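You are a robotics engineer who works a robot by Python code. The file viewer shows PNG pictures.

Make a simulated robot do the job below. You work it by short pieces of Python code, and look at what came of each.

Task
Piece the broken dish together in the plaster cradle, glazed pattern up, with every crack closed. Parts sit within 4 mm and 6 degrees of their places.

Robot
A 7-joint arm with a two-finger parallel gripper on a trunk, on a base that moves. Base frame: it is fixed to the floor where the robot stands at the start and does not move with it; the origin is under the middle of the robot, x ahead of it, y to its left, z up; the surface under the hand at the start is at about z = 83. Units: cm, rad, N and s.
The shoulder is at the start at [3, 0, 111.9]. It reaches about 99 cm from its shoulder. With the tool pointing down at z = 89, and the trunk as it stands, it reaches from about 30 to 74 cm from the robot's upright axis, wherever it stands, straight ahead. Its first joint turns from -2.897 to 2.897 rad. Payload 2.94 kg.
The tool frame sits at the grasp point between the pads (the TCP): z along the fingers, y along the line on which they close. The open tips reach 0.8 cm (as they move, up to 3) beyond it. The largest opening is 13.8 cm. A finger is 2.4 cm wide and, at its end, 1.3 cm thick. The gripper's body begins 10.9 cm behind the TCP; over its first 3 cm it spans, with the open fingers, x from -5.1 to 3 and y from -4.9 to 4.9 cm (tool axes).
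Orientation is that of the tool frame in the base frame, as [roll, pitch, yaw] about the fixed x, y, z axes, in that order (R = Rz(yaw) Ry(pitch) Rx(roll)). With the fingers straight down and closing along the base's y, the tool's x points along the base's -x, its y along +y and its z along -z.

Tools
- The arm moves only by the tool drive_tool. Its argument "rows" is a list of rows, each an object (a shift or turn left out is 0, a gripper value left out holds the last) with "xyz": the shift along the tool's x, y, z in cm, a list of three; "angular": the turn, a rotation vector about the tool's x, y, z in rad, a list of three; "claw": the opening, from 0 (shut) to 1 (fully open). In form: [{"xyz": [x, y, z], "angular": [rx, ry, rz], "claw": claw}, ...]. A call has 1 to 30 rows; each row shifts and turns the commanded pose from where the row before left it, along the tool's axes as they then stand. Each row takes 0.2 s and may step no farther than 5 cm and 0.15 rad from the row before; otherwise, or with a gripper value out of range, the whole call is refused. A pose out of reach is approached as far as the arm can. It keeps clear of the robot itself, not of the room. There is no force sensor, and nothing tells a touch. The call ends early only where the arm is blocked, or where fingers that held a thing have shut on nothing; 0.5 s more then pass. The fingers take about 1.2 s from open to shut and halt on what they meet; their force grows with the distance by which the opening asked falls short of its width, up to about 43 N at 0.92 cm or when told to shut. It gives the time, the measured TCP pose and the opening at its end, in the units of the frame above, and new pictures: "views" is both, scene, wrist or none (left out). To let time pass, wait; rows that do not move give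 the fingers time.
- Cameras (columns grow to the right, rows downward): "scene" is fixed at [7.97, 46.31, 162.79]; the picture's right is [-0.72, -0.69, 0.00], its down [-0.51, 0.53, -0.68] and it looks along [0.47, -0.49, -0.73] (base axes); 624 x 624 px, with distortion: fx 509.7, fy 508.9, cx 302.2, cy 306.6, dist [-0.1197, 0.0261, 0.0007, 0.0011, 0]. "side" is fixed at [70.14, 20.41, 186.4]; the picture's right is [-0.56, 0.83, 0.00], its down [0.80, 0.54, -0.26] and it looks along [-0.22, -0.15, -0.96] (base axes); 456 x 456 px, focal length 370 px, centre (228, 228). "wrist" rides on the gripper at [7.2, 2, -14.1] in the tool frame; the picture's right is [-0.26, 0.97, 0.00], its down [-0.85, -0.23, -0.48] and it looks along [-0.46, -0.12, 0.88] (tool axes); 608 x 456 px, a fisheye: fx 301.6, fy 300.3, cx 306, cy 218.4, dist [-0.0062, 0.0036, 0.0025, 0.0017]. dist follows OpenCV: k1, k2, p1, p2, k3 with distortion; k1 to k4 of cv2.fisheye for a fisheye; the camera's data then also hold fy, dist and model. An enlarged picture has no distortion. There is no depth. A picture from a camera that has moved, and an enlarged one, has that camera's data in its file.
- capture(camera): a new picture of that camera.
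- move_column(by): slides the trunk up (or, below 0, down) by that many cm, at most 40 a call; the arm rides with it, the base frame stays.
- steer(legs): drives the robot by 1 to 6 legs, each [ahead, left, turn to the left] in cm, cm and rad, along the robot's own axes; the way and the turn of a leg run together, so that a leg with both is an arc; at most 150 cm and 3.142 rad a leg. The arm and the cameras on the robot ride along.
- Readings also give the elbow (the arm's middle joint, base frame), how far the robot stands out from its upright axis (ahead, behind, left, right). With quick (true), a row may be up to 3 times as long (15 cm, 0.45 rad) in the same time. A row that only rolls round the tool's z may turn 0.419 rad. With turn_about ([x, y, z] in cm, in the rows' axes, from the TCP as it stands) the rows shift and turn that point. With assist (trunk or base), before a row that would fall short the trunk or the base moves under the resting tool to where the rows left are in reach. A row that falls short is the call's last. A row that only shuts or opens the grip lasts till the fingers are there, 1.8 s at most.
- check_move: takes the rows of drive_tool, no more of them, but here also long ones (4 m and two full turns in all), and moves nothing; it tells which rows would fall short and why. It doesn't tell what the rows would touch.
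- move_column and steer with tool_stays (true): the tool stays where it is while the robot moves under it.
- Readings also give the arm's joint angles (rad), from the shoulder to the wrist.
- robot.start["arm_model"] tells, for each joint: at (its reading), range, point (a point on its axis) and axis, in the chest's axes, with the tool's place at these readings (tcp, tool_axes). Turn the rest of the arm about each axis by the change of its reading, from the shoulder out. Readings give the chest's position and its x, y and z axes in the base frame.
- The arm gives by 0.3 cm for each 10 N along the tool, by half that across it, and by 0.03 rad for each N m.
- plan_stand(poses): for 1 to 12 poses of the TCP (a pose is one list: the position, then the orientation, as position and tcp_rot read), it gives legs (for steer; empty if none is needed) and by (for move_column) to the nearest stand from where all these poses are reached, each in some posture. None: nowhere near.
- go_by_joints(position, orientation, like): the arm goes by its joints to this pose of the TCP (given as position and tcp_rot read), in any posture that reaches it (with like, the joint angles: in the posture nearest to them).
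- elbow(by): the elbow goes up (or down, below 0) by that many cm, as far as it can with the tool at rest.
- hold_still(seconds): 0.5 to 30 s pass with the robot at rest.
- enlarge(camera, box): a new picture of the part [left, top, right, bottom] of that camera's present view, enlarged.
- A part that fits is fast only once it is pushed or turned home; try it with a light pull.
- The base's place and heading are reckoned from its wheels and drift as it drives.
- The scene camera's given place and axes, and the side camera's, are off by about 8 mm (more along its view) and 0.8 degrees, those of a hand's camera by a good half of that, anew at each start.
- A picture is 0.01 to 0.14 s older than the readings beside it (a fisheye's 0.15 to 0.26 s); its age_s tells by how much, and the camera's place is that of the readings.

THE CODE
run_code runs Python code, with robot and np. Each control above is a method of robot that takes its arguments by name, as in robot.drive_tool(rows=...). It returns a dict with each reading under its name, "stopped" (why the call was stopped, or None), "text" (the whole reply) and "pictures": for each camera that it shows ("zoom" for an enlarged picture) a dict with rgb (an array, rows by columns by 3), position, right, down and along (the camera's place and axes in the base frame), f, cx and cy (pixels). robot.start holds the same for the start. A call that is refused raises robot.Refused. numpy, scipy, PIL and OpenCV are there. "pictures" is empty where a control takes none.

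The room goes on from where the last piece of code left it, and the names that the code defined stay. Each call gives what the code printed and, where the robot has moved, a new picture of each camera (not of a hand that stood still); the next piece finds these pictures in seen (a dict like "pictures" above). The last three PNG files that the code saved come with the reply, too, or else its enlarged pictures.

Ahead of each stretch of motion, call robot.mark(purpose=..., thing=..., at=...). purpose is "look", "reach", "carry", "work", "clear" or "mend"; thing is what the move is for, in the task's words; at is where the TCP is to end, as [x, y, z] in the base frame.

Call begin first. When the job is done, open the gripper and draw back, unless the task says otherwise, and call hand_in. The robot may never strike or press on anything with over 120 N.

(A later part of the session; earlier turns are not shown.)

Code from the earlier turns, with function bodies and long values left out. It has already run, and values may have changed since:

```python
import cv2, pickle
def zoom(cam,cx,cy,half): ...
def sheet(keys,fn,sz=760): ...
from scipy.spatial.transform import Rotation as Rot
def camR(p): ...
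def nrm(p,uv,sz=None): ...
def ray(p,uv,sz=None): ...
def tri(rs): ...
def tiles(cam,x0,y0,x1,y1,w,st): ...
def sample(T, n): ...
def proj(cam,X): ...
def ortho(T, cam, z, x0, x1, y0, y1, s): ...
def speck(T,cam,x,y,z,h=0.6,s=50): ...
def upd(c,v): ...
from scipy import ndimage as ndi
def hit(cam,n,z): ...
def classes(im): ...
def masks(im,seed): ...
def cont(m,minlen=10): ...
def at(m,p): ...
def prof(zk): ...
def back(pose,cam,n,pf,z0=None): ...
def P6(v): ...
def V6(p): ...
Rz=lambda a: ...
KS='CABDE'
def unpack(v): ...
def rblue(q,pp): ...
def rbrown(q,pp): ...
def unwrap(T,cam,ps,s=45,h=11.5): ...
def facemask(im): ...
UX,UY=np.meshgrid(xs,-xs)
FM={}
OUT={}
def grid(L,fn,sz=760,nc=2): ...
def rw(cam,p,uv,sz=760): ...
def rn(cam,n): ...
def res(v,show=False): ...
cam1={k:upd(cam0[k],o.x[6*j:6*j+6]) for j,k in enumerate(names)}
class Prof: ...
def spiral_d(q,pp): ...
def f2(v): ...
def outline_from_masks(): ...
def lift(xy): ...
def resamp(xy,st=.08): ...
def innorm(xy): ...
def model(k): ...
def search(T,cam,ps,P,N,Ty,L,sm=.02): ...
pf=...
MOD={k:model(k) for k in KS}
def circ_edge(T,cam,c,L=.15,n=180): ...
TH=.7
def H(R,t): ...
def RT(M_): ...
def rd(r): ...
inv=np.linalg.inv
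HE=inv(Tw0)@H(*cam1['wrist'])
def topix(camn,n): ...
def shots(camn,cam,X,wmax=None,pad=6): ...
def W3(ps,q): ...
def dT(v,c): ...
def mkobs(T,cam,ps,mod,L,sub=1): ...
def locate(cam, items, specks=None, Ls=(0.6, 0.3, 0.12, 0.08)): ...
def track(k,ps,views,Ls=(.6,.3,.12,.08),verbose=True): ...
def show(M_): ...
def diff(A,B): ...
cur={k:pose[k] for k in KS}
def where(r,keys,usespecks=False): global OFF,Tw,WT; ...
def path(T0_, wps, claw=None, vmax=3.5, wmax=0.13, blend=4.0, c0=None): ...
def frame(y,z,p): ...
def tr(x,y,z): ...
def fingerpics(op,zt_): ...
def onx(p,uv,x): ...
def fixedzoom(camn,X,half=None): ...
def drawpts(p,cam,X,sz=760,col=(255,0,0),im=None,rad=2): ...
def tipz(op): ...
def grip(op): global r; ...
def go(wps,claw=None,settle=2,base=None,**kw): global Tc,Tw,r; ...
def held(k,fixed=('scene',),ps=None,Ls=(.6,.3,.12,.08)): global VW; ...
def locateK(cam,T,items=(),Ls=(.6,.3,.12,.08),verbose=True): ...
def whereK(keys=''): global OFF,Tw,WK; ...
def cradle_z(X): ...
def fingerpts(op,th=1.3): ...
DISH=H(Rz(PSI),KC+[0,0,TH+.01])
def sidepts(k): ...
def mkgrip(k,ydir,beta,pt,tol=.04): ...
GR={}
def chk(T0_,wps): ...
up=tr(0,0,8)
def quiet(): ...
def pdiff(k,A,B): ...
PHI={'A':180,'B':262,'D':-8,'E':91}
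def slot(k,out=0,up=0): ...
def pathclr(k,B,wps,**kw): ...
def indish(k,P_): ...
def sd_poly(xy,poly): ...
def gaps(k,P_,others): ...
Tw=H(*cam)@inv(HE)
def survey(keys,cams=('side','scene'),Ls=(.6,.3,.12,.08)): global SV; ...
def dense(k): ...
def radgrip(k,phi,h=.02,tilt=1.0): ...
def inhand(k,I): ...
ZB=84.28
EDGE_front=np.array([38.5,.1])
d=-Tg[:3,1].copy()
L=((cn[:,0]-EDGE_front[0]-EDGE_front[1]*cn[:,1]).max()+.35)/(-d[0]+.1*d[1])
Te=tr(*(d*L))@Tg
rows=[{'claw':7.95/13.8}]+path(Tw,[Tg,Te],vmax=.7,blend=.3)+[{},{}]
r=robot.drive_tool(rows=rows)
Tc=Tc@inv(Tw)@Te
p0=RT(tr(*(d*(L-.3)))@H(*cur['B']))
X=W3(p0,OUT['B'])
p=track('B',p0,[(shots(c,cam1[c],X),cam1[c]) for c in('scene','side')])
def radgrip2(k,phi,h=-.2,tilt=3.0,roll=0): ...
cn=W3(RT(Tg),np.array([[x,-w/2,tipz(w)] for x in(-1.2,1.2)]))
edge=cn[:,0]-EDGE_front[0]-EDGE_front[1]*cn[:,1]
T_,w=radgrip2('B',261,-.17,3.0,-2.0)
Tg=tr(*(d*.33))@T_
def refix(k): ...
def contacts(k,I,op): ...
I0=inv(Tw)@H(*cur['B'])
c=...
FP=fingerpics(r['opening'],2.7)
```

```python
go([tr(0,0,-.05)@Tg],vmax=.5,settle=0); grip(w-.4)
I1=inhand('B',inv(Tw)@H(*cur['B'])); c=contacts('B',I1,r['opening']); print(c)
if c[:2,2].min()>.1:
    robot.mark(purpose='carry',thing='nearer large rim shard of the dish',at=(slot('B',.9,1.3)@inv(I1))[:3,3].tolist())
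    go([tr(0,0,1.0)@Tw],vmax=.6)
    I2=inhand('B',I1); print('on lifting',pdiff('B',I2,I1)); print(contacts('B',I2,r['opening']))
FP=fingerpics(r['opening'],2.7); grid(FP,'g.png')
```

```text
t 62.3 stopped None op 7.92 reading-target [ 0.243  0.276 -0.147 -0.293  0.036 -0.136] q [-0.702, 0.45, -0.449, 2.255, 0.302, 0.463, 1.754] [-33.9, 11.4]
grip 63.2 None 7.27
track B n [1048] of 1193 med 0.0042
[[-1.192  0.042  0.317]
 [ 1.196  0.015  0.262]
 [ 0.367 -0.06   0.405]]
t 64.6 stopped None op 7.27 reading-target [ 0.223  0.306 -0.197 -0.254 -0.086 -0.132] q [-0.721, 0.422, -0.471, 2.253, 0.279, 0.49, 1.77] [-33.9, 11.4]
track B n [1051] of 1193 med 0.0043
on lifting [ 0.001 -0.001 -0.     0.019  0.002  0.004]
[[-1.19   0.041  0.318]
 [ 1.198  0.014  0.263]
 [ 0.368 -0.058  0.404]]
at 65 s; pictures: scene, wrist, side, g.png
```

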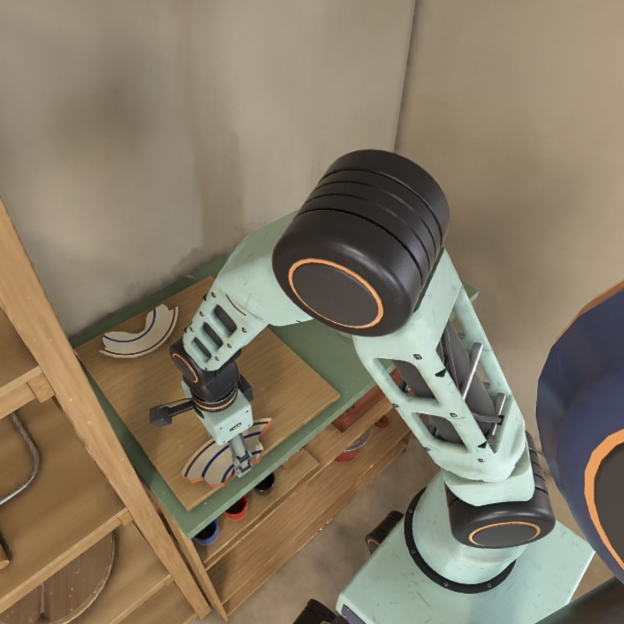

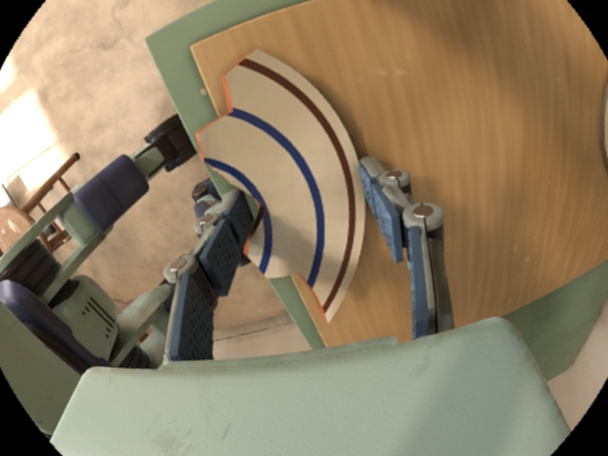

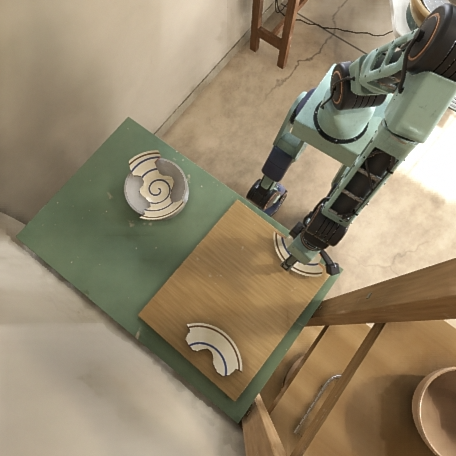

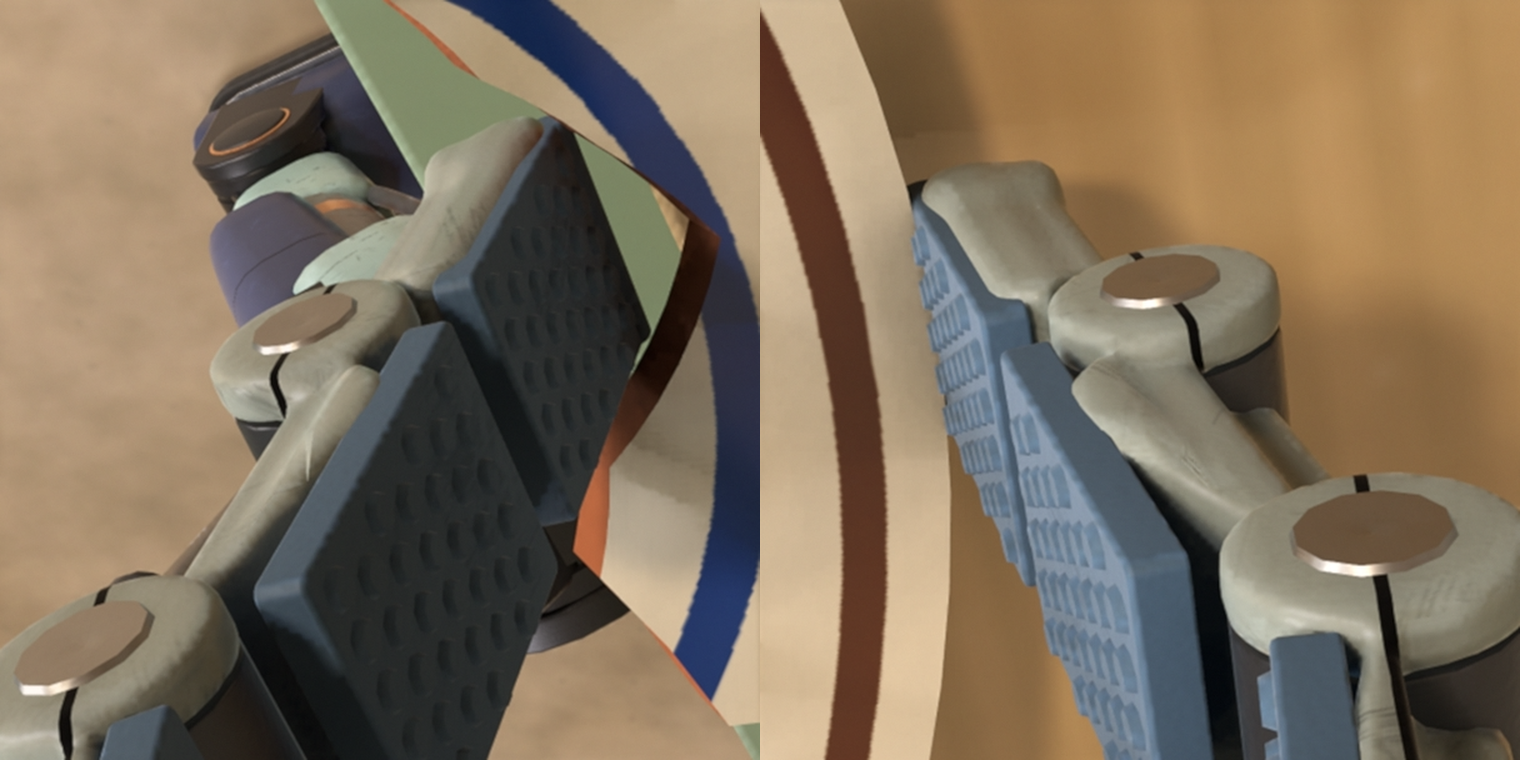

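```python
INH=I2; PHI['B']=264
Tc=tr(-.05,.2,-.25)@Tw
Tp=slot('B',.9,2.9)@inv(INH); wps=[tr(1,-2,11)@Tc,tr(-1,5,4.2)@Tp,Tp]; c=pathclr('B',Tc,wps,vmax=2.8); print(c, chk(Tc,wps))
if c[3:-3].min()>1.5:
    robot.mark(purpose='carry',thing='nearer large rim shard of the dish',at=(slot('B',.9,1.7)@inv(INH))[:3,3].tolist())
    go(wps,vmax=2.8,base=Tc)
    whereK()
    p=track('B',RT(Tw@INH),[(WK,RT(Tw@HE))],Ls=(.3,.12,.08)); print('slip',pdiff('B',H(*p),Tw@INH),'in dish',indish('B',H(*p)))
quiet()
```

```text
[ 1.   1.8  3.   4.7  6.9  9.4 11.3 11.5 11.3 11.  10.8 10.5 10.3 10.1  9.8  9.6  5.8  4.6  3.5  2.9  3.2  4.2  4.5  3.9  3.1  2.5  1.9  1.7] every row is in reach
t 70.7 stopped None op 7.27 reading-target [ 0.022  0.011  0.187 -0.088 -0.047 -0.25 ] q [0.585, 0.541, -0.115, 1.95, 0.511, 0.065, 1.103] [-33.9, 11.4]
locateK specks 4 circle 67 n 187 med 0.0069 speck res [-0.004 -0.011  0.003  0.006  0.007  0.007  0.008 -0.021]
tool in W [ 54.401 -23.674  92.942 145.552   0.449  49.745] minus reading [-0.169  0.106  0.122  0.003 -0.276  0.129] act-cmd [-0.147  0.117  0.308 -0.084 -0.323 -0.122]
track B n [829] of 1193 med 0.004
slip [ 0.     0.006  0.003 -0.018 -0.048  0.012] in dish [-0.064 -0.712  3.214 -0.37  -0.106 -0.11 ]
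at 71 s; pictures: scene, wrist, side, q.png
```

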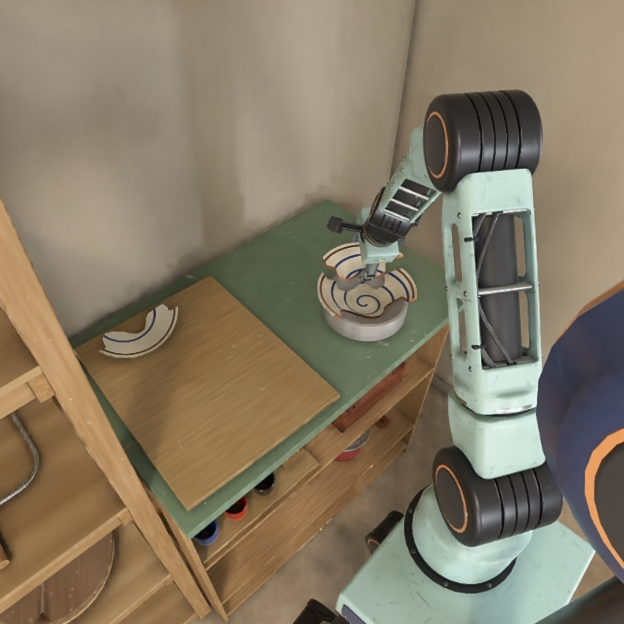

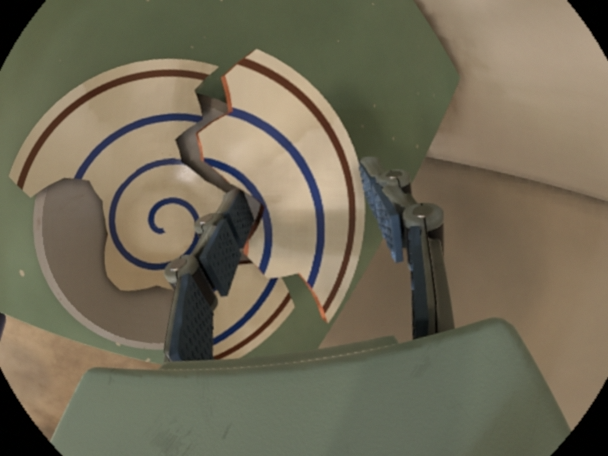

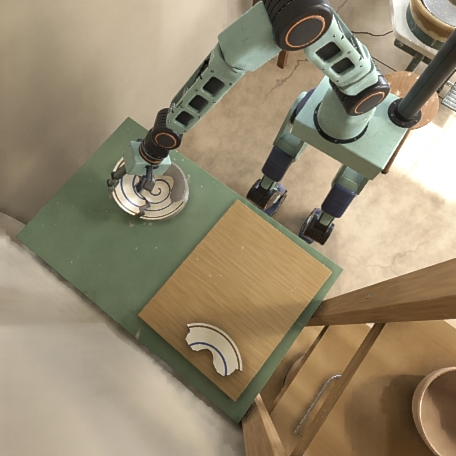

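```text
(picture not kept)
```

```python
INH=inv(Tw)@H(*p)
X=W3(RT(DISH),np.vstack([OUT[k] for k in KS])); SV=[(shots(c,cam1[c],X),cam1[c]) for c in('side','scene')]
for k in 'CAD':
    p1=track(k,cur[k],SV,Ls=(.2,.1,.06)); p2=track(k,p1,[(WK,RT(Tw@HE))],Ls=(.2,.1,.06)); cur[k]=track(k,p1,SV+[(WK,RT(Tw@HE))],Ls=(.1,.06))
    for q_ in(p1,p2,cur[k]): print(k,indish(k,H(*q_)))
print('B by fixed cams',indish('B',H(*track('B',p,SV,Ls=(.2,.1,.06)))))
def fingerclr(T_,op,th=1.3,ks='CAD'):
    X=W3(RT(T_),np.vstack(fingerpts(op,th))); c=(X[:,2]-cradle_z(X)).min()
    for o_ in ks:
        q=W3(RT(inv(H(*cur[o_]))),X); m=sd_poly(q[:,:2],OUT[o_][:,:2])<.05
        if m.any(): c=min(c,(q[m,2]-pf(np.hypot(q[m,0],q[m,1]))).min())
    return c
def release_pose(k,dl,op,ks='CAD',th=1.1):
    a=np.radians(PHI[k]); best=[]
    for l in np.arange(-.25,.26,.01):
        P_=slot(k,dl,dl*.6+1.1)@tr(-l*np.sin(a),l*np.cos(a),0); g=gaps(k,P_,'AD'); best.append((min(g['A'][0],g['D'][0])-.01*abs(g['A'][0]-g['D'][0]),l,P_))
    _,l,P_=max(best,key=lambda b:b[0]); c=min(fingerclr(P_@inv(INH),o_,th,ks) for o_ in(op,op+.7)); P_=tr(0,0,.03-c)@P_
    print(dl,'lat',round(l,2),indish(k,P_),gaps(k,P_,'CAD')); return P_
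for dl in(.7,.85,1.0): release_pose('B',dl,7.27)
grid([v[0][0] for v in SV],'f.png',sz=700)
```

```text
track C n [447, 453] of 770 med 0.006
track C n [487] of 770 med 0.0054
track C n [448, 453, 483] of 770 med 0.007
C [ 0.002 -0.008 -0.011  0.03  -0.035  0.108]
C [-0.008  0.013 -0.048  0.094 -0.186  0.126]
C [ 0.004 -0.001 -0.004  0.032 -0.116  0.084]
track A n [17, 523] of 664 med 0.0034
track A n [309] of 664 med 0.0038
track A n [17, 523, 310] of 664 med 0.0065
A [ 0.055 -0.024 -0.057  0.058 -0.141  0.047]
A [ 0.036  0.015 -0.104 -0.107 -0.231  0.075]
A [ 0.036 -0.052 -0.095  0.142 -0.394  0.041]
track D n [595, 577] of 765 med 0.0054
track D n [645] of 765 med 0.0039
track D n [594, 577, 644] of 765 med 0.0069
D [-0.048  0.047 -0.038 -0.008  0.056  0.355]
D [-0.055  0.074 -0.04  -0.444 -0.272  0.323]
D [-0.053  0.052 -0.048  0.067  0.082  0.343]
track B n [703, 616] of 1193 med 0.0052
B by fixed cams [-0.028 -0.714  3.234 -0.22   0.011 -0.061]
0.7 lat 0.03 [-0.043 -0.699  1.579  0.     0.     0.   ] {'cradle': np.float64(1.163), 'C': (0.41, 0.63, 0.77), 'A': (0.11, 0.54, 0.75), 'D': (0.12, 0.51, 0.81)}
0.85 lat 0.04 [-0.049 -0.85   1.615  0.     0.     0.   ] {'cradle': np.float64(1.11), 'C': (0.49, 0.75, 0.92), 'A': (0.14, 0.66, 0.9), 'D': (0.15, 0.61, 0.96)}
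1.0 lat 0.04 [-0.065 -0.999  1.701  0.     0.     0.   ] {'cradle': np.float64(1.106), 'C': (0.58, 0.88, 1.07), 'A': (0.18, 0.78, 1.05), 'D': (0.18, 0.71, 1.11)}
at 71 s; pictures: f.png
```

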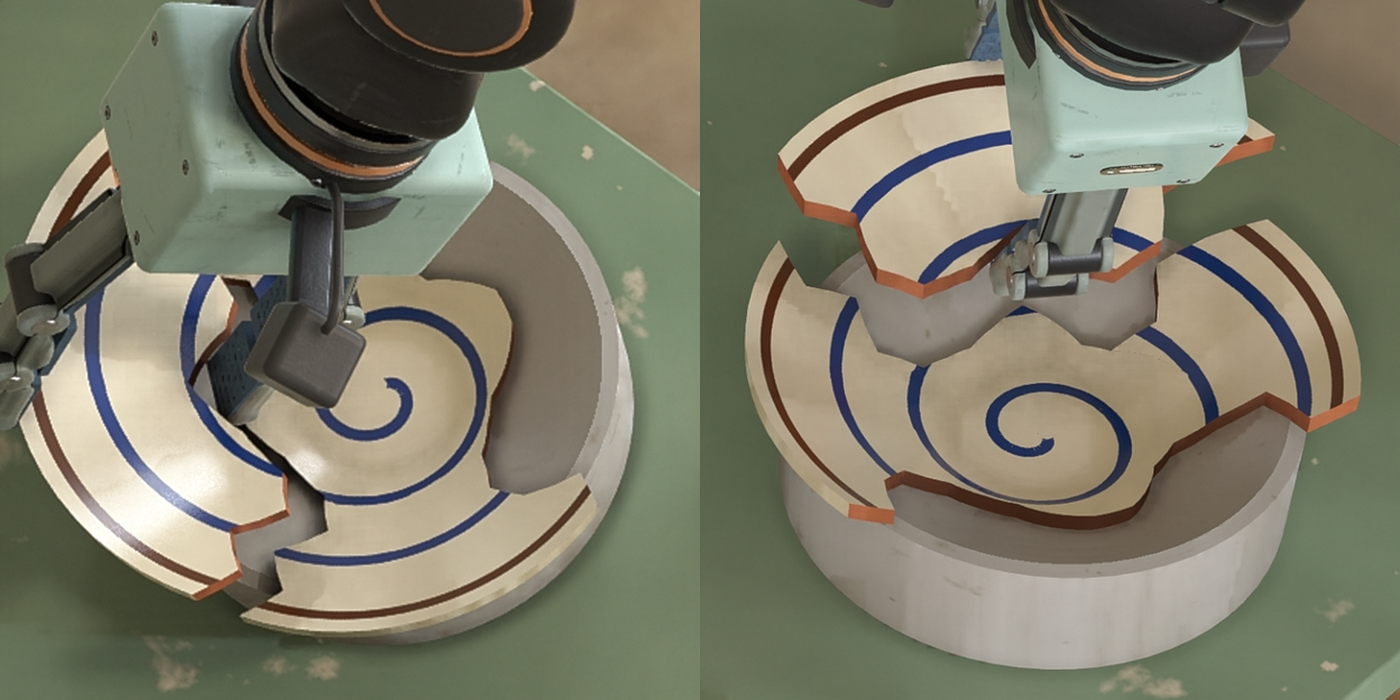

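```python
for k in 'CAD': cur[k]=track(k,cur[k],SV,Ls=(.1,.06),verbose=False)
PB=H(*track('B',p,SV,Ls=(.2,.1,.06))); Tw=PB@inv(INH)
PR=release_pose('B',.85,7.27)
go([tr(0,0,.08)@PR@inv(INH)],vmax=.6)
def measure_held(k,ks='CAD'):
    global Tw,SV
    X=W3(RT(Tw@INH),OUT[k]); SV=[(shots(c,cam1[c],X),cam1[c]) for c in('side','scene')]
    P1=H(*track(k,RT(Tw@INH),SV,Ls=(.4,.2,.1,.06)))
    cam=RT(P1@inv(INH)@HE); T_=shots('wrist',cam,np.vstack([W3(cur[o_],OUT[o_]) for o_ in ks])); cam=locate(cam,[(T_,cur[o_],MOD[o_]) for o_ in ks],Ls=(.3,.12,.06)); P2=H(*cam)@inv(HE)@INH
    for P_ in(P1,P2): print(indish(k,P_),gaps(k,P_,'CAD'),'finger',round(fingerclr(P_@inv(INH),r['opening'],1.1),3))
    return P1,P2
P1,P2=measure_held('B'); quiet()
```

```text
track B n [703, 616] of 1193 med 0.0052
0.85 lat 0.05 [-0.039 -0.851  1.605  0.     0.     0.   ] {'cradle': np.float64(1.099), 'C': (0.47, 0.75, 0.91), 'A': (0.14, 0.69, 0.93), 'D': (0.14, 0.6, 0.96)}
t 72.2 stopped None op 7.27 reading-target [ 0.16  -0.062  0.004 -0.106 -0.095 -0.238] q [0.618, 0.574, -0.072, 1.95, 0.513, 0.024, 1.093] [-33.9, 11.4]
track B n [697, 614] of 1193 med 0.0054
locate n 666 med 0.0057
[ 0.026 -0.81   1.673 -0.305  0.071 -0.083] {'cradle': np.float64(1.169), 'C': (0.4, 0.72, 0.88), 'A': (0.2, 0.67, 0.87), 'D': (0.07, 0.55, 0.93)} finger 0.066
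[ 0.028 -0.834  1.64  -0.155 -0.027 -0.067] {'cradle': np.float64(1.135), 'C': (0.41, 0.73, 0.9), 'A': (0.21, 0.69, 0.89), 'D': (0.07, 0.56, 0.95)} finger 0.034
at 72 s; pictures: scene, wrist, side, q.png
```

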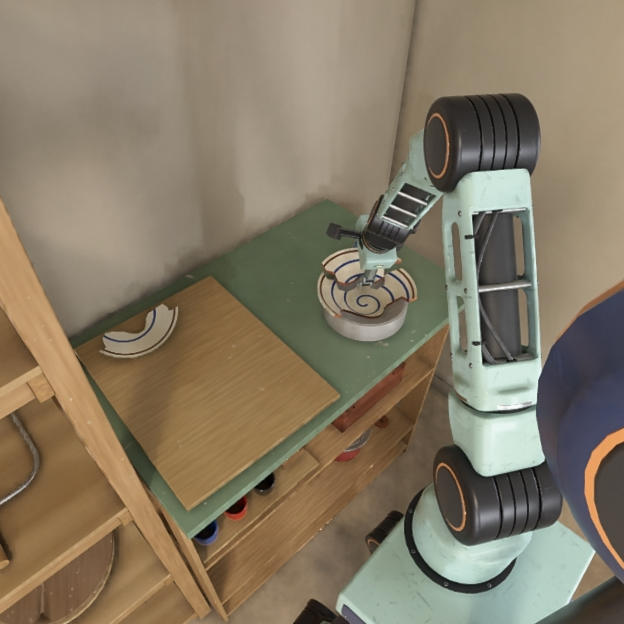

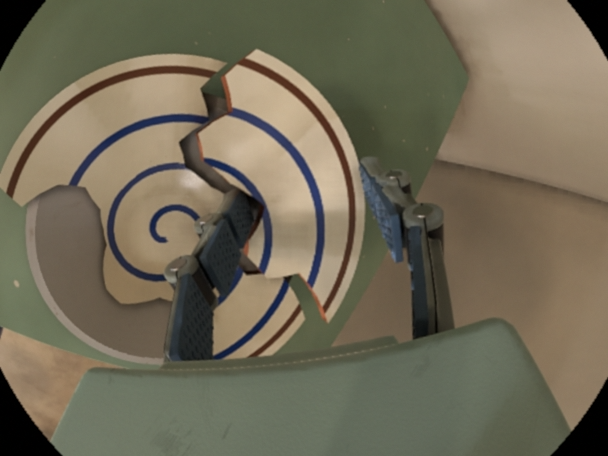

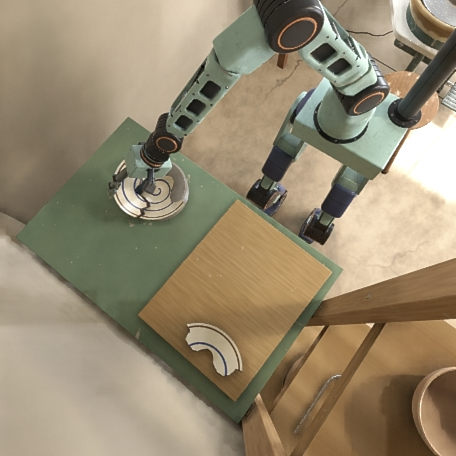

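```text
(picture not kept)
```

```python
Tw=P1@inv(INH)
go([tr(*(DISH[:3,:3]@[-.065,-.02,.0]))@Tw],settle=1)
P1,P2=measure_held('B'); g=[gaps('B',P_,'AD') for P_ in(P1,P2)]
if min((g[0][k][0]+g[1][k][0])/2 for k in 'AD')>=.1:
    Tw=P1@inv(INH)
    robot.mark(purpose='clear',thing='nearer large rim shard of the dish',at=Tw[:3,3].tolist())
    grip(8.4); cur['B']=RT(slot('B',.1,.06)); survey('CADB')
else: quiet()
```

```text
t 72.9 stopped None op 7.27 reading-target [-0.028 -0.308 -0.141  0.114  0.129 -0.156] q [0.628, 0.572, -0.065, 1.953, 0.51, 0.023, 1.089] [-33.9, 11.4]
track B n [699, 584] of 1193 med 0.0072
locate n 670 med 0.0054
[-0.155 -0.689  1.671 -0.484  0.355 -0.182] {'cradle': np.float64(1.223), 'C': (0.51, 0.65, 0.81), 'A': (-0.01, 0.52, 0.76), 'D': (0.24, 0.59, 0.84)} finger 0.117
[-0.069 -0.706  1.697 -0.137 -0.066 -0.098] {'cradle': np.float64(1.269), 'C': (0.42, 0.64, 0.78), 'A': (0.08, 0.56, 0.78), 'D': (0.15, 0.54, 0.83)} finger 0.136
at 73 s; pictures: scene, wrist, side, q.png
```

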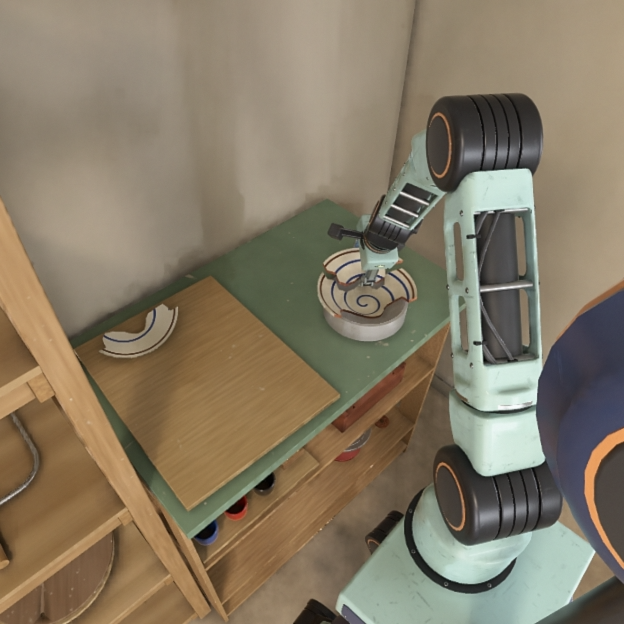

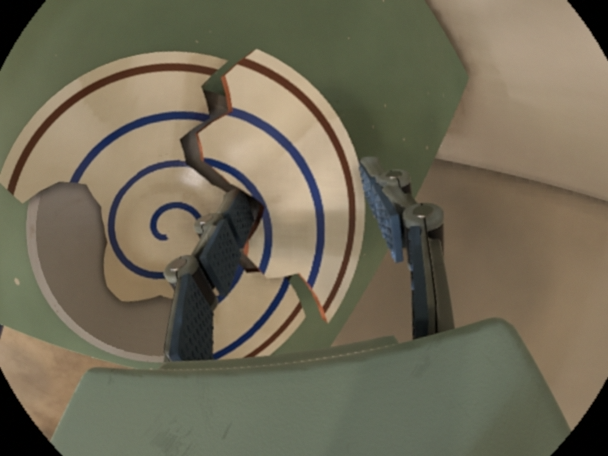

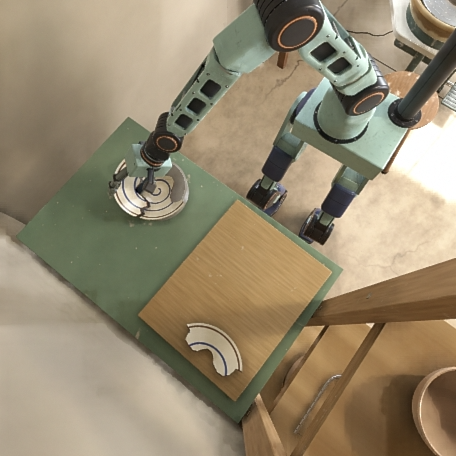

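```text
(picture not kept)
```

```python
r=robot.drive_tool(rows=[{}]*5); print(r['t'],r['joint angles'],r['position'])
P1,P2=measure_held('B'); quiet()
```

```text
74.0 [0.628, 0.572, -0.065, 1.953, 0.51, 0.023, 1.089] [54.51, -23.99, 91.25]
track B n [698, 612] of 1193 med 0.005
locate n 671 med 0.0052
[-0.17  -0.677  1.684 -0.283  0.058 -0.123] {'cradle': np.float64(1.257), 'C': (0.5, 0.63, 0.79), 'A': (-0.02, 0.51, 0.76), 'D': (0.25, 0.58, 0.83)} finger 0.15
[-0.17  -0.69   1.658 -0.152 -0.067 -0.1  ] {'cradle': np.float64(1.23), 'C': (0.5, 0.64, 0.79), 'A': (-0.02, 0.52, 0.78), 'D': (0.25, 0.59, 0.84)} finger 0.128
at 74 s; pictures: scene, wrist, side, q.png
```

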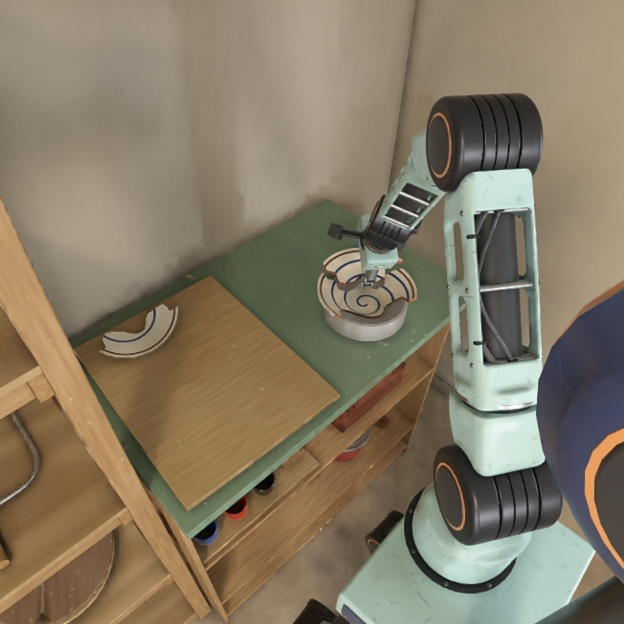

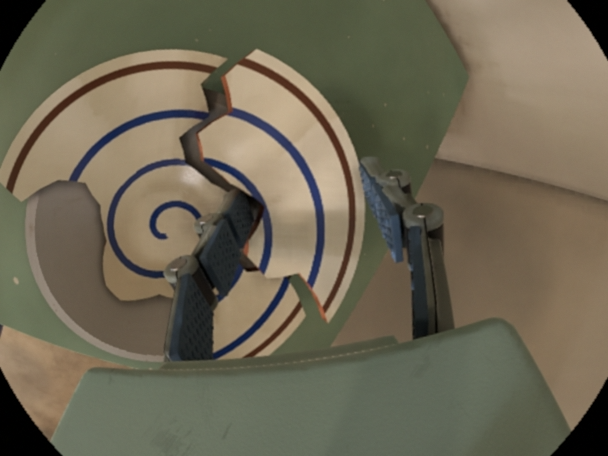

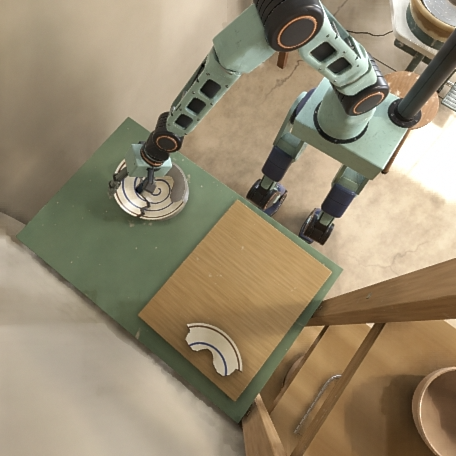

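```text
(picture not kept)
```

```python
Tw=P1@inv(INH)
go([tr(*(DISH[:3,:3]@[.125,-.22,-.04]))@Tw],settle=3)
P1,P2=measure_held('B'); g=[gaps('B',P_,'AD') for P_ in(P1,P2)]
if min((g[0][k][0]+g[1][k][0])/2 for k in 'AD')>=.09 and indish('B',P1)[1]>-1.05:
    Tw=P1@inv(INH)
    robot.mark(purpose='clear',thing='nearer large rim shard of the dish',at=Tw[:3,3].tolist())
    grip(8.4); cur['B']=RT(slot('B',.1,.06)); survey('CADB')
else: quiet()
```

```text
t 75.1 stopped None op 7.27 reading-target [ 0.268 -0.139 -0.013  0.165  0.204 -0.117] q [0.616, 0.576, -0.075, 1.946, 0.513, 0.026, 1.093] [-33.9, 11.4]
track B n [700, 614] of 1193 med 0.0055
locate n 664 med 0.0052
[ 0.012 -0.884  1.645 -0.263  0.021 -0.121] {'cradle': np.float64(1.102), 'C': (0.45, 0.78, 0.95), 'A': (0.2, 0.72, 0.93), 'D': (0.09, 0.61, 1.01)} finger 0.043
[ 0.012 -0.899  1.617 -0.083 -0.106 -0.114] {'cradle': np.float64(1.079), 'C': (0.45, 0.79, 0.96), 'A': (0.21, 0.73, 0.95), 'D': (0.09, 0.61, 1.02)} finger 0.022
grip 76.1 None 8.37
track C n [381, 399] of 770 med 0.006
C [ 0.001  0.011 -0.003  0.091 -0.094  0.096]
track A n [5, 507] of 664 med 0.0044
A [ 0.016 -0.048 -0.108  0.175 -0.264 -0.287]
track D n [559, 538] of 765 med 0.0063
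D [-0.036  0.091 -0.037  0.217  0.081  0.536]
track B n [580, 640] of 1193 med 0.0054
B [ 0.019  0.064 -0.036  0.35   0.009  0.079]
at 76 s; pictures: scene, wrist, side, f.png
```

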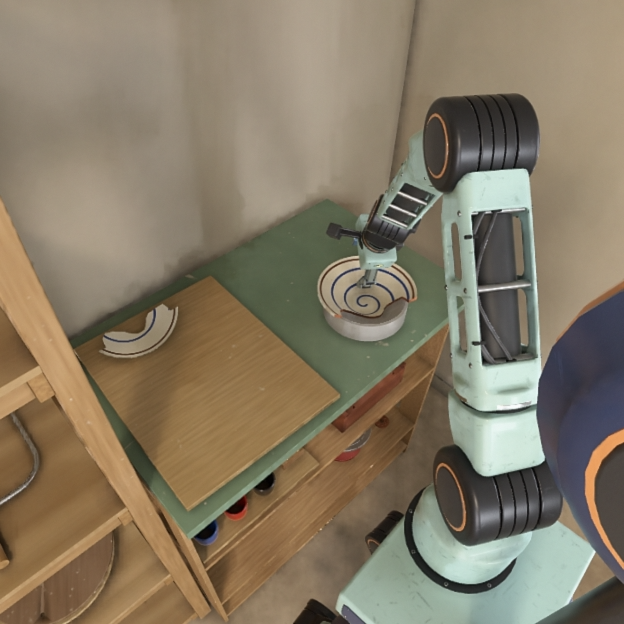

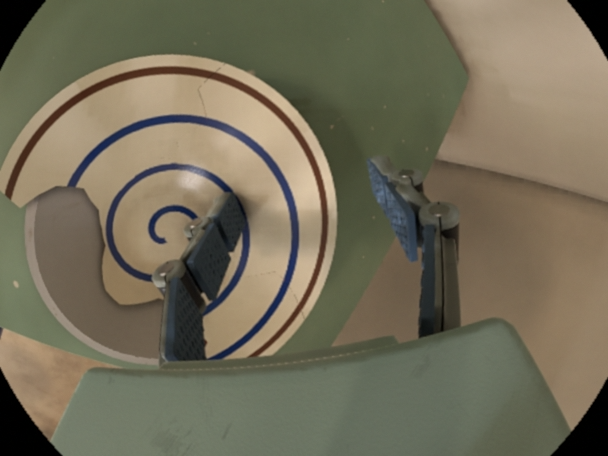

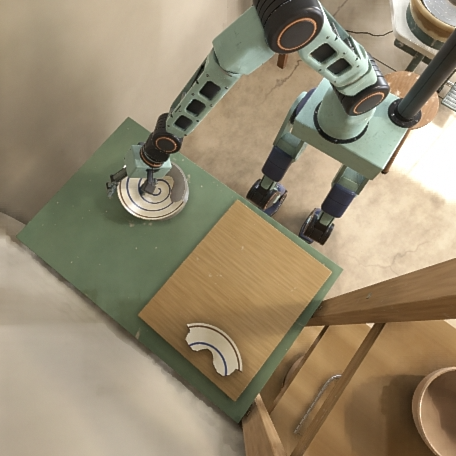

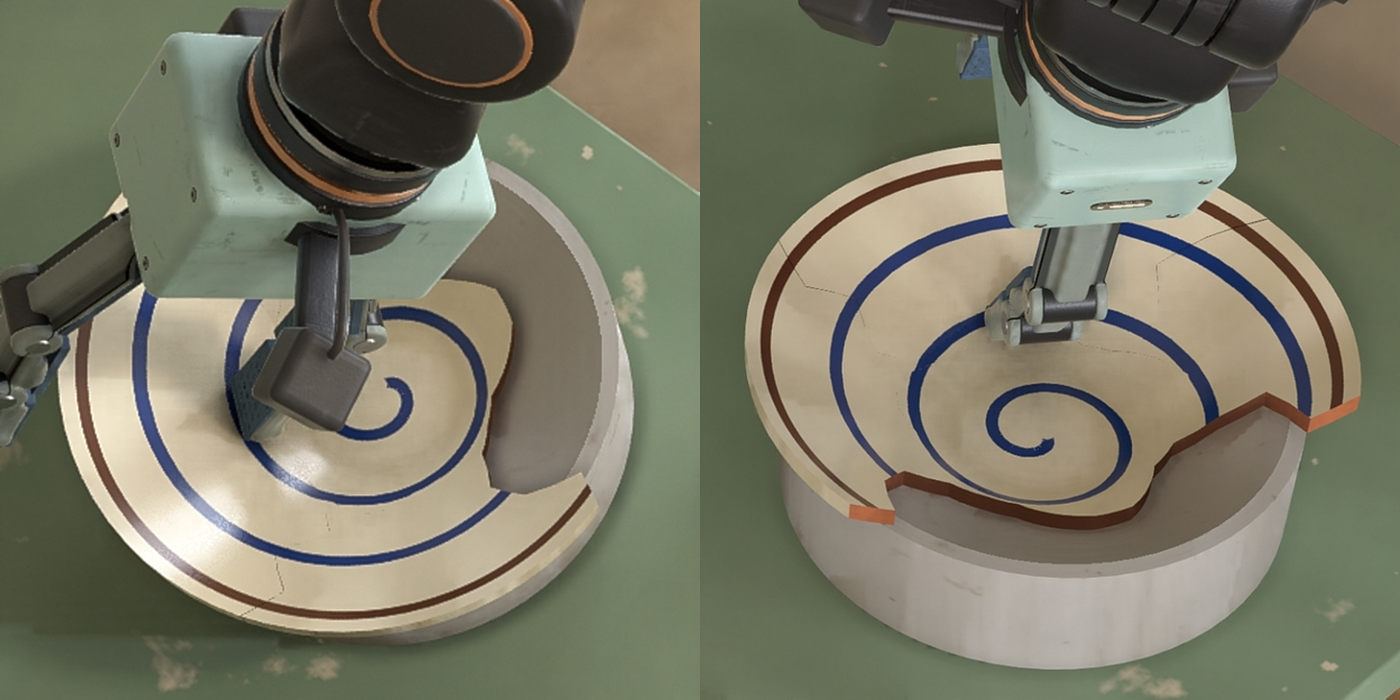

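```python
Xw=np.array([[88,y,z] for y in np.linspace(5,32,8) for z in np.linspace(85,118,8)])
TWl={c:shots(c,cam1[c],Xw) for c in('side','scene')}
def wallimg(c,x0,s=8):
    Y,Z_=np.meshgrid(np.arange(32,5,-1/s),np.arange(118,85,-1/s)); return sample(TWl[c],proj(cam1[c],np.stack([x0+.059*(Y-18.6),Y,Z_],-1)))
res_=[]
for x0 in np.arange(86.5,92,.25):
    ab=[wallimg(c,x0)[...,1].astype(np.float32) for c in('side','scene')]; m=ndi.binary_erosion((ab[0]>20)&(ab[1]>20),iterations=30)
    ab=[cv2.GaussianBlur(i,(0,0),3)-cv2.GaussianBlur(i,(0,0),12) for i in ab]; res_.append((x0,np.corrcoef(ab[0][m],ab[1][m])[0,1]))
print(np.array(res_).T)
xb=max(res_,key=lambda a:a[1])[0]; grid([cv2.normalize(wallimg(c,xb),None,0,255,cv2.NORM_MINMAX) for c in('side','scene')],'f.png',sz=500)
Tg=tr(0,0,.16)@H(*cur['E'])@GR['E'][0]; w=GR['E'][1]
cn=W3(RT(Tg),np.array([[x,w/2,tipz(w)] for x in(-1.2,1.2)])); d=Tg[:3,1].copy(); d[2]=0
L=((EDGE_back[0]+EDGE_back[1]*cn[:,1]-cn[:,0]).max()+.25)/(d[0]-.1*d[1]); print(cn,L)
T_,w=radgrip2('E',92,-.17,3.2,-1.5); Tf=tr(*(d*L))@T_; print(show(Tf))
def p6(T): return list(map(float,np.r_[T[:3,3],Rot.from_matrix(T[:3,:3]).as_euler('xyz')]))
Tpl=slot('E',1.1,1.8)@inv(H(*cur['E']))@T_
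print(chk(Tw,[up@Tw,up@Tg,Tg,Tf]))
print(robot.plan_stand(poses=[p6(Tg),p6(Tf),p6(up@Tf),p6(Tpl)])['text'])
```

```text
[[86.5   86.75  87.    87.25  87.5   87.75  88.    88.25  88.5   88.75  89.    89.25  89.5   89.75  90.    90.25  90.5   90.75  91.    91.25  91.5   91.75 ]
 [-0.085 -0.099 -0.077 -0.022  0.068  0.114  0.244  0.487  0.66   0.665  0.549  0.41   0.31   0.248  0.221  0.212  0.222  0.244  0.25   0.233  0.217  0.211]]
[[78.201 17.473 84.459]
 [78.405 19.865 84.459]] 5.10072572482513
 notch [-1.199 -0.176 -0.224]
 notch [ 1.199 -0.186 -0.194]
 rim [ 0.339 -6.808 -0.374]
E w 6.631754152514764 [  75.168   18.901   87.151 -176.799    1.498   86.055] com [0.471 1.055 1.762] tips over board [np.float64(0.1875406205195418), np.float64(-0.2552218335096086)]
[  80.25    18.467   87.151 -176.799    1.498   86.055]
would fall short: row 4 (row 4: the arm is stretched; short by 2.6 cm and 0.017 rad; no clear posture reaches the last pose from here; it does with the base 10.0 cm ahead and 0.0 to the left; it does with the tool turned by [0.349, -0.401, -0.017] rad about the base axes; with assist the robot looks for a place from which the rows are in reach)
legs: None
by: None
at 76 s; pictures: scene, wrist, side, f.png
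```

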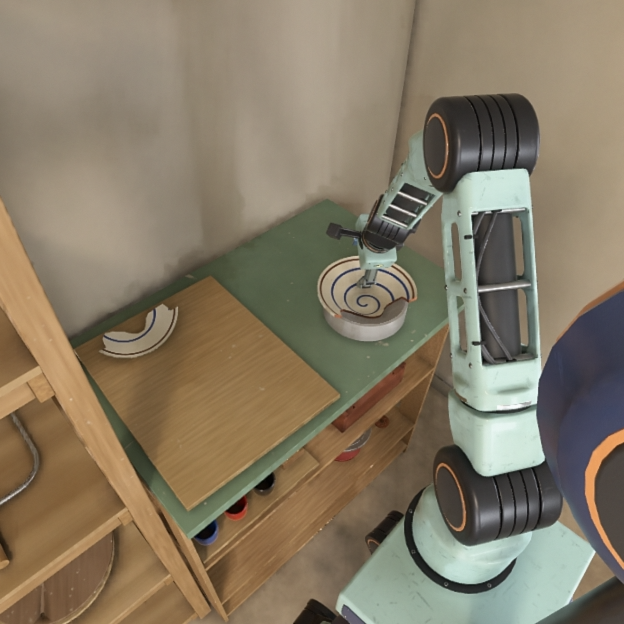

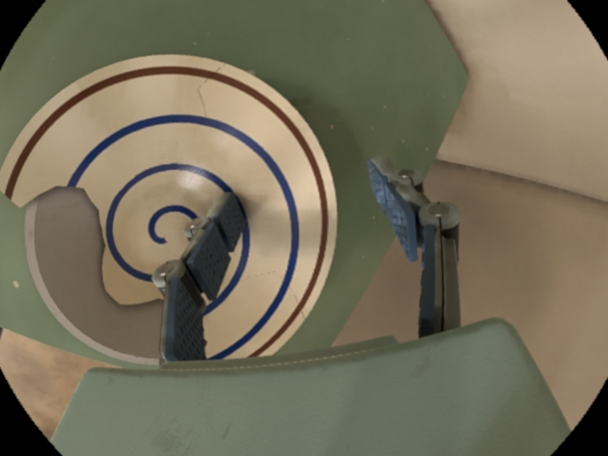

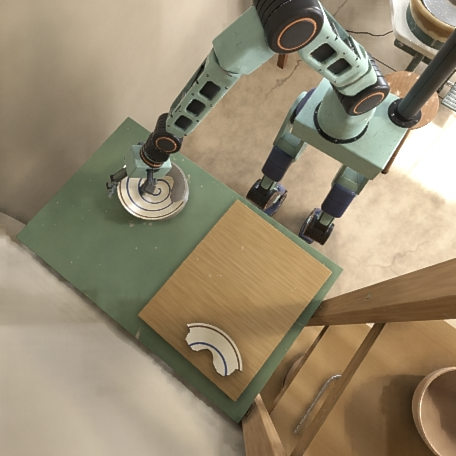

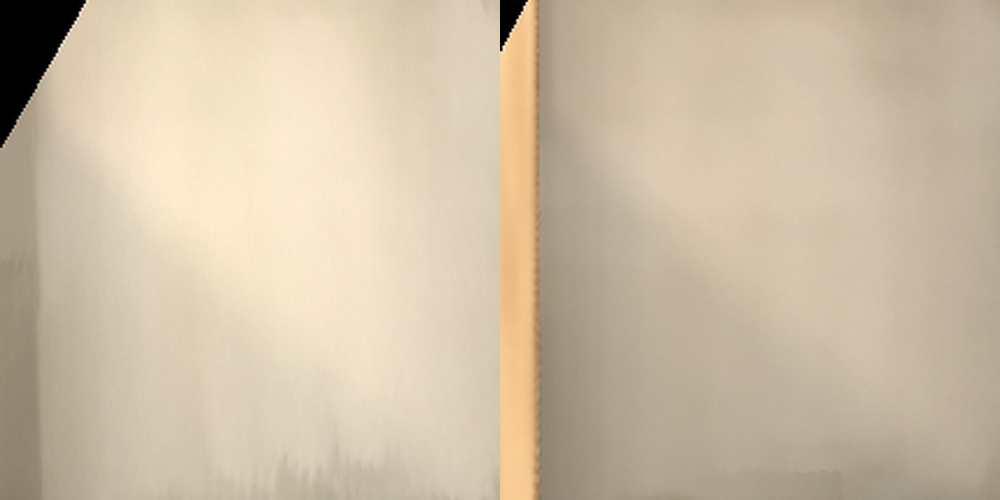

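```python
Tt=tr(0,0,4)@Tg
robot.mark(purpose='reach',thing='last rim shard of the dish',at=Tg[:3,3].tolist())
Tq=tr(-4.5,-2,0)@Tt
go([tr(0,0,6)@Tw@tr(0,0,-2),tr(-3,-8,5)@Tq,Tq],claw=7.25/13.8,c0=.3)
r=robot.steer(legs=[[4.5,2,0]]); print(r['text'])
r=robot.hold_still(seconds=.5)
where(r,'E'); print(diff(Tw,Tt)); Tc=Tw.copy()
survey('CADB',Ls=(.2,.1,.06))
```

```text
t 80.6 stopped None op 7.18 reading-target [ 0.247 -0.086 -0.022 -0.103  0.132 -0.259] q [-0.19, 0.937, -0.304, 1.119, 0.267, 1.143, 1.545] [-33.9, 11.4]
t: 81.8
position: [75.5, 18.54, 91.28]
tcp_rot: [-3.122, 0.002, 1.481]
opening: 7.18
joint angles: [-0.19, 0.935, -0.304, 1.121, 0.267, 1.141, 1.543]
elbow: [43.18, 21.49, 130.71]
trunk travel left (down, up): [-33.9, 11.4]
robot x, y, heading: [9.73, 16.68, -0.009]
stands out: [71.9, 28.3, 28.3, 28.3]
chest position: [9.35, 16.92, 111.97]
chest axes: [[1.0, -0.0052, -0.0002], [0.0052, 1.0, 0.0], [0.0002, 0.0, 1.0]]
locate n 520 med 0.0032
tool in W [  75.088   18.399   91.354 -179.008   -0.234   85.024] minus reading [-0.422 -0.151  0.054  0.336 -0.161  0.169]
[ 0.026 -0.547 -0.007  0.233 -0.028 -0.09 ]
track C n [502, 246] of 770 med 0.0061
C [-0.001  0.011 -0.005  0.036 -0.101  0.189]
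track A n [496, 0] of 664 med 0.0048
A [-0.013  0.012 -0.165 -2.555 -0.584  1.292]
track D n [583, 244] of 765 med 0.0066
D [-0.036  0.092 -0.046  0.135 -0.005  0.588]
track B n [823, 843] of 1193 med 0.0052
B [ 0.013  0.065 -0.037  0.312  0.015  0.034]
at 82 s; pictures: scene, wrist, side, f.png
```

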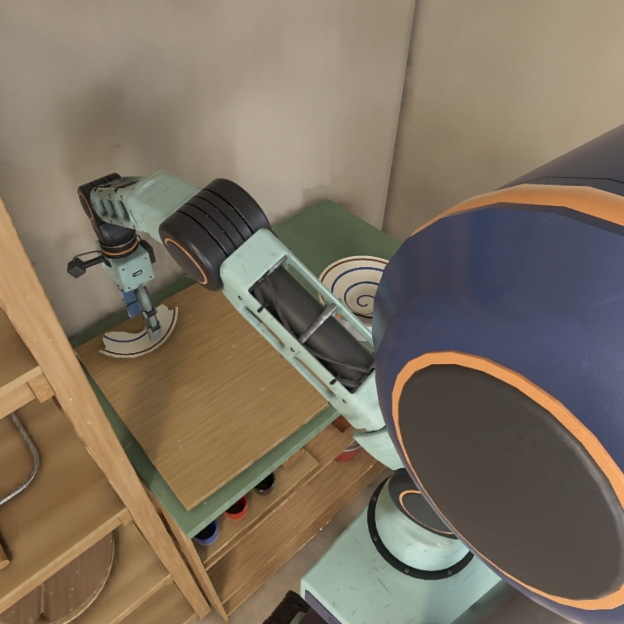

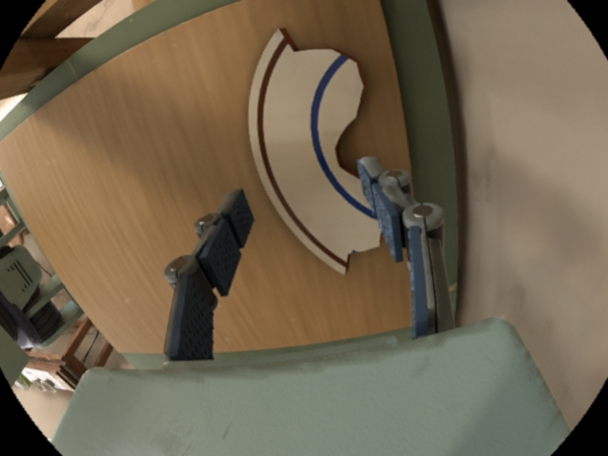

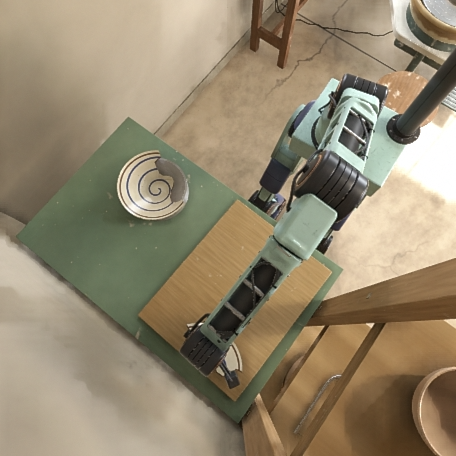

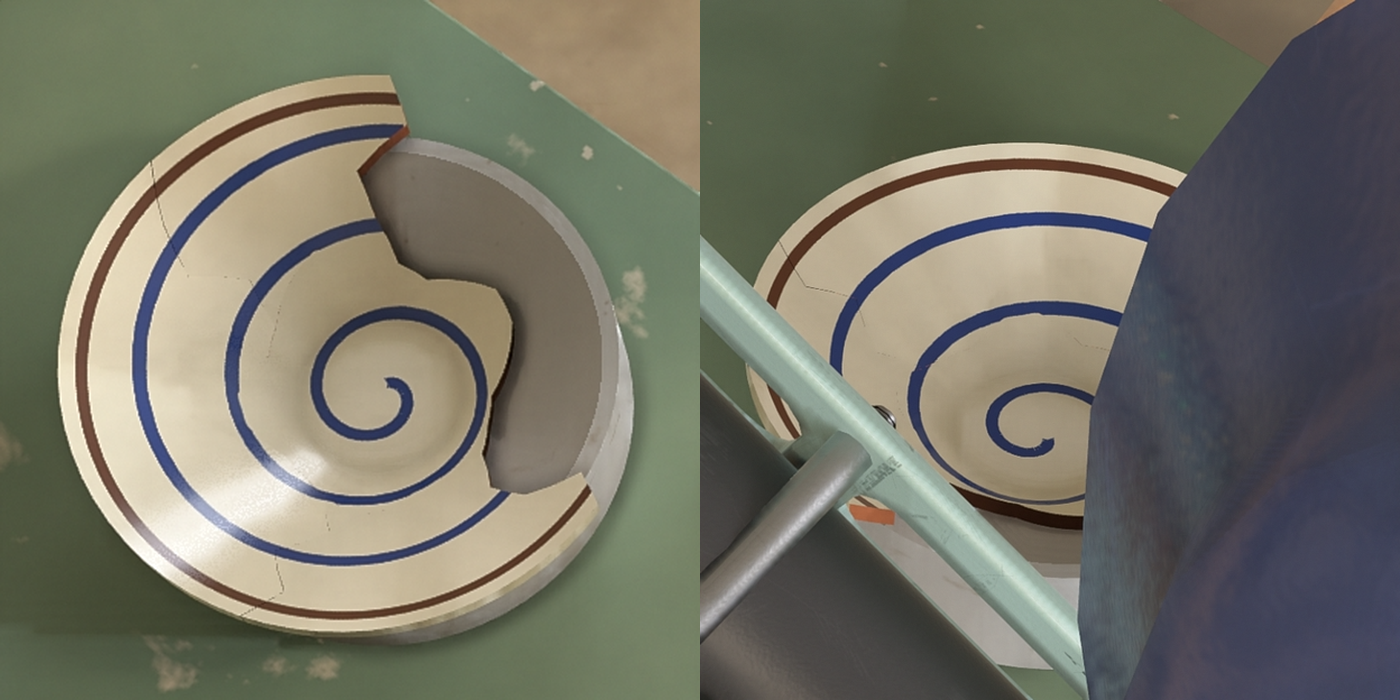

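```python
Te=tr(*(d*L))@Tg; print(chk(Tw,[Tg,Te,Tf]))
go([Tg],claw=7.6/13.8,vmax=1.1,settle=3); where(r,'E'); e=diff(Tw,Tg); print(e,[W3(RT(Tw),f_)[:,2].min()-ZB for f_ in fingerpts(r['opening'],.3)]); print(contacts('E',inv(Tw)@H(*cur['E']),r['opening']))
if abs(e[:3]).max()<.3:
    robot.mark(purpose='work',thing='last rim shard of the dish',at=Te[:3,3].tolist())
    go([tr(*(d*.5))@Tg,Te],vmax=.7,blend=.3,settle=3)
    cur['E']=RT(tr(*(d*(L-.5)))@H(*cur['E'])); refix('E'); where(r,'E'); print(diff(Tw,Te)); print(contacts('E',inv(Tw)@H(*cur['E']),r['opening']))
FP=fingerpics(r['opening'],2.7); grid(FP,'g.png',sz=600)
```

```text
every row is in reach
t 84.1 stopped None op 7.61 reading-target [ 0.347  0.264 -0.212 -0.103  0.132 -0.259] q [-0.194, 0.988, -0.291, 1.141, 0.279, 1.066, 1.543] [-33.9, 11.4]
locate n 520 med 0.0034
tool in W [  75.017   18.933   87.326 -179.024   -0.232   85.03 ] minus reading [-0.393 -0.277  0.176  0.332 -0.176  0.175]
[-0.045 -0.013 -0.036  0.229 -0.044 -0.085] [np.float64(0.388898615217812), np.float64(0.25415729038068946)]
[[-1.198  0.453 -0.172]
 [ 1.184  0.444 -0.262]
 [ 0.189  0.548  0.198]]
t 87.0 stopped None op 7.63 reading-target [ 0.286  0.018  0.068 -0.36   0.499 -0.089] q [-0.134, 1.185, -0.291, 0.731, 0.276, 1.279, 1.587] [-33.9, 11.4]
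track E n [175, 122] of 1148 med 0.0286
E moved [ 0.015 -0.354 -0.54  -2.689  4.975  0.82 ]
locate n 142 med 0.0164
tool in W [  80.989   18.053   89.024 -176.135   -4.762   84.299] minus reading [ 0.559 -0.477  1.594  5.363  1.908 -0.636]
[ 0.845 -0.458  1.662  5.005  2.412 -0.695]
[[-1.184  2.028 -2.439]
 [ 1.193  1.315 -2.738]
 [-0.006 -0.641 -1.952]]
at 87 s; pictures: scene, wrist, side, g.png
```

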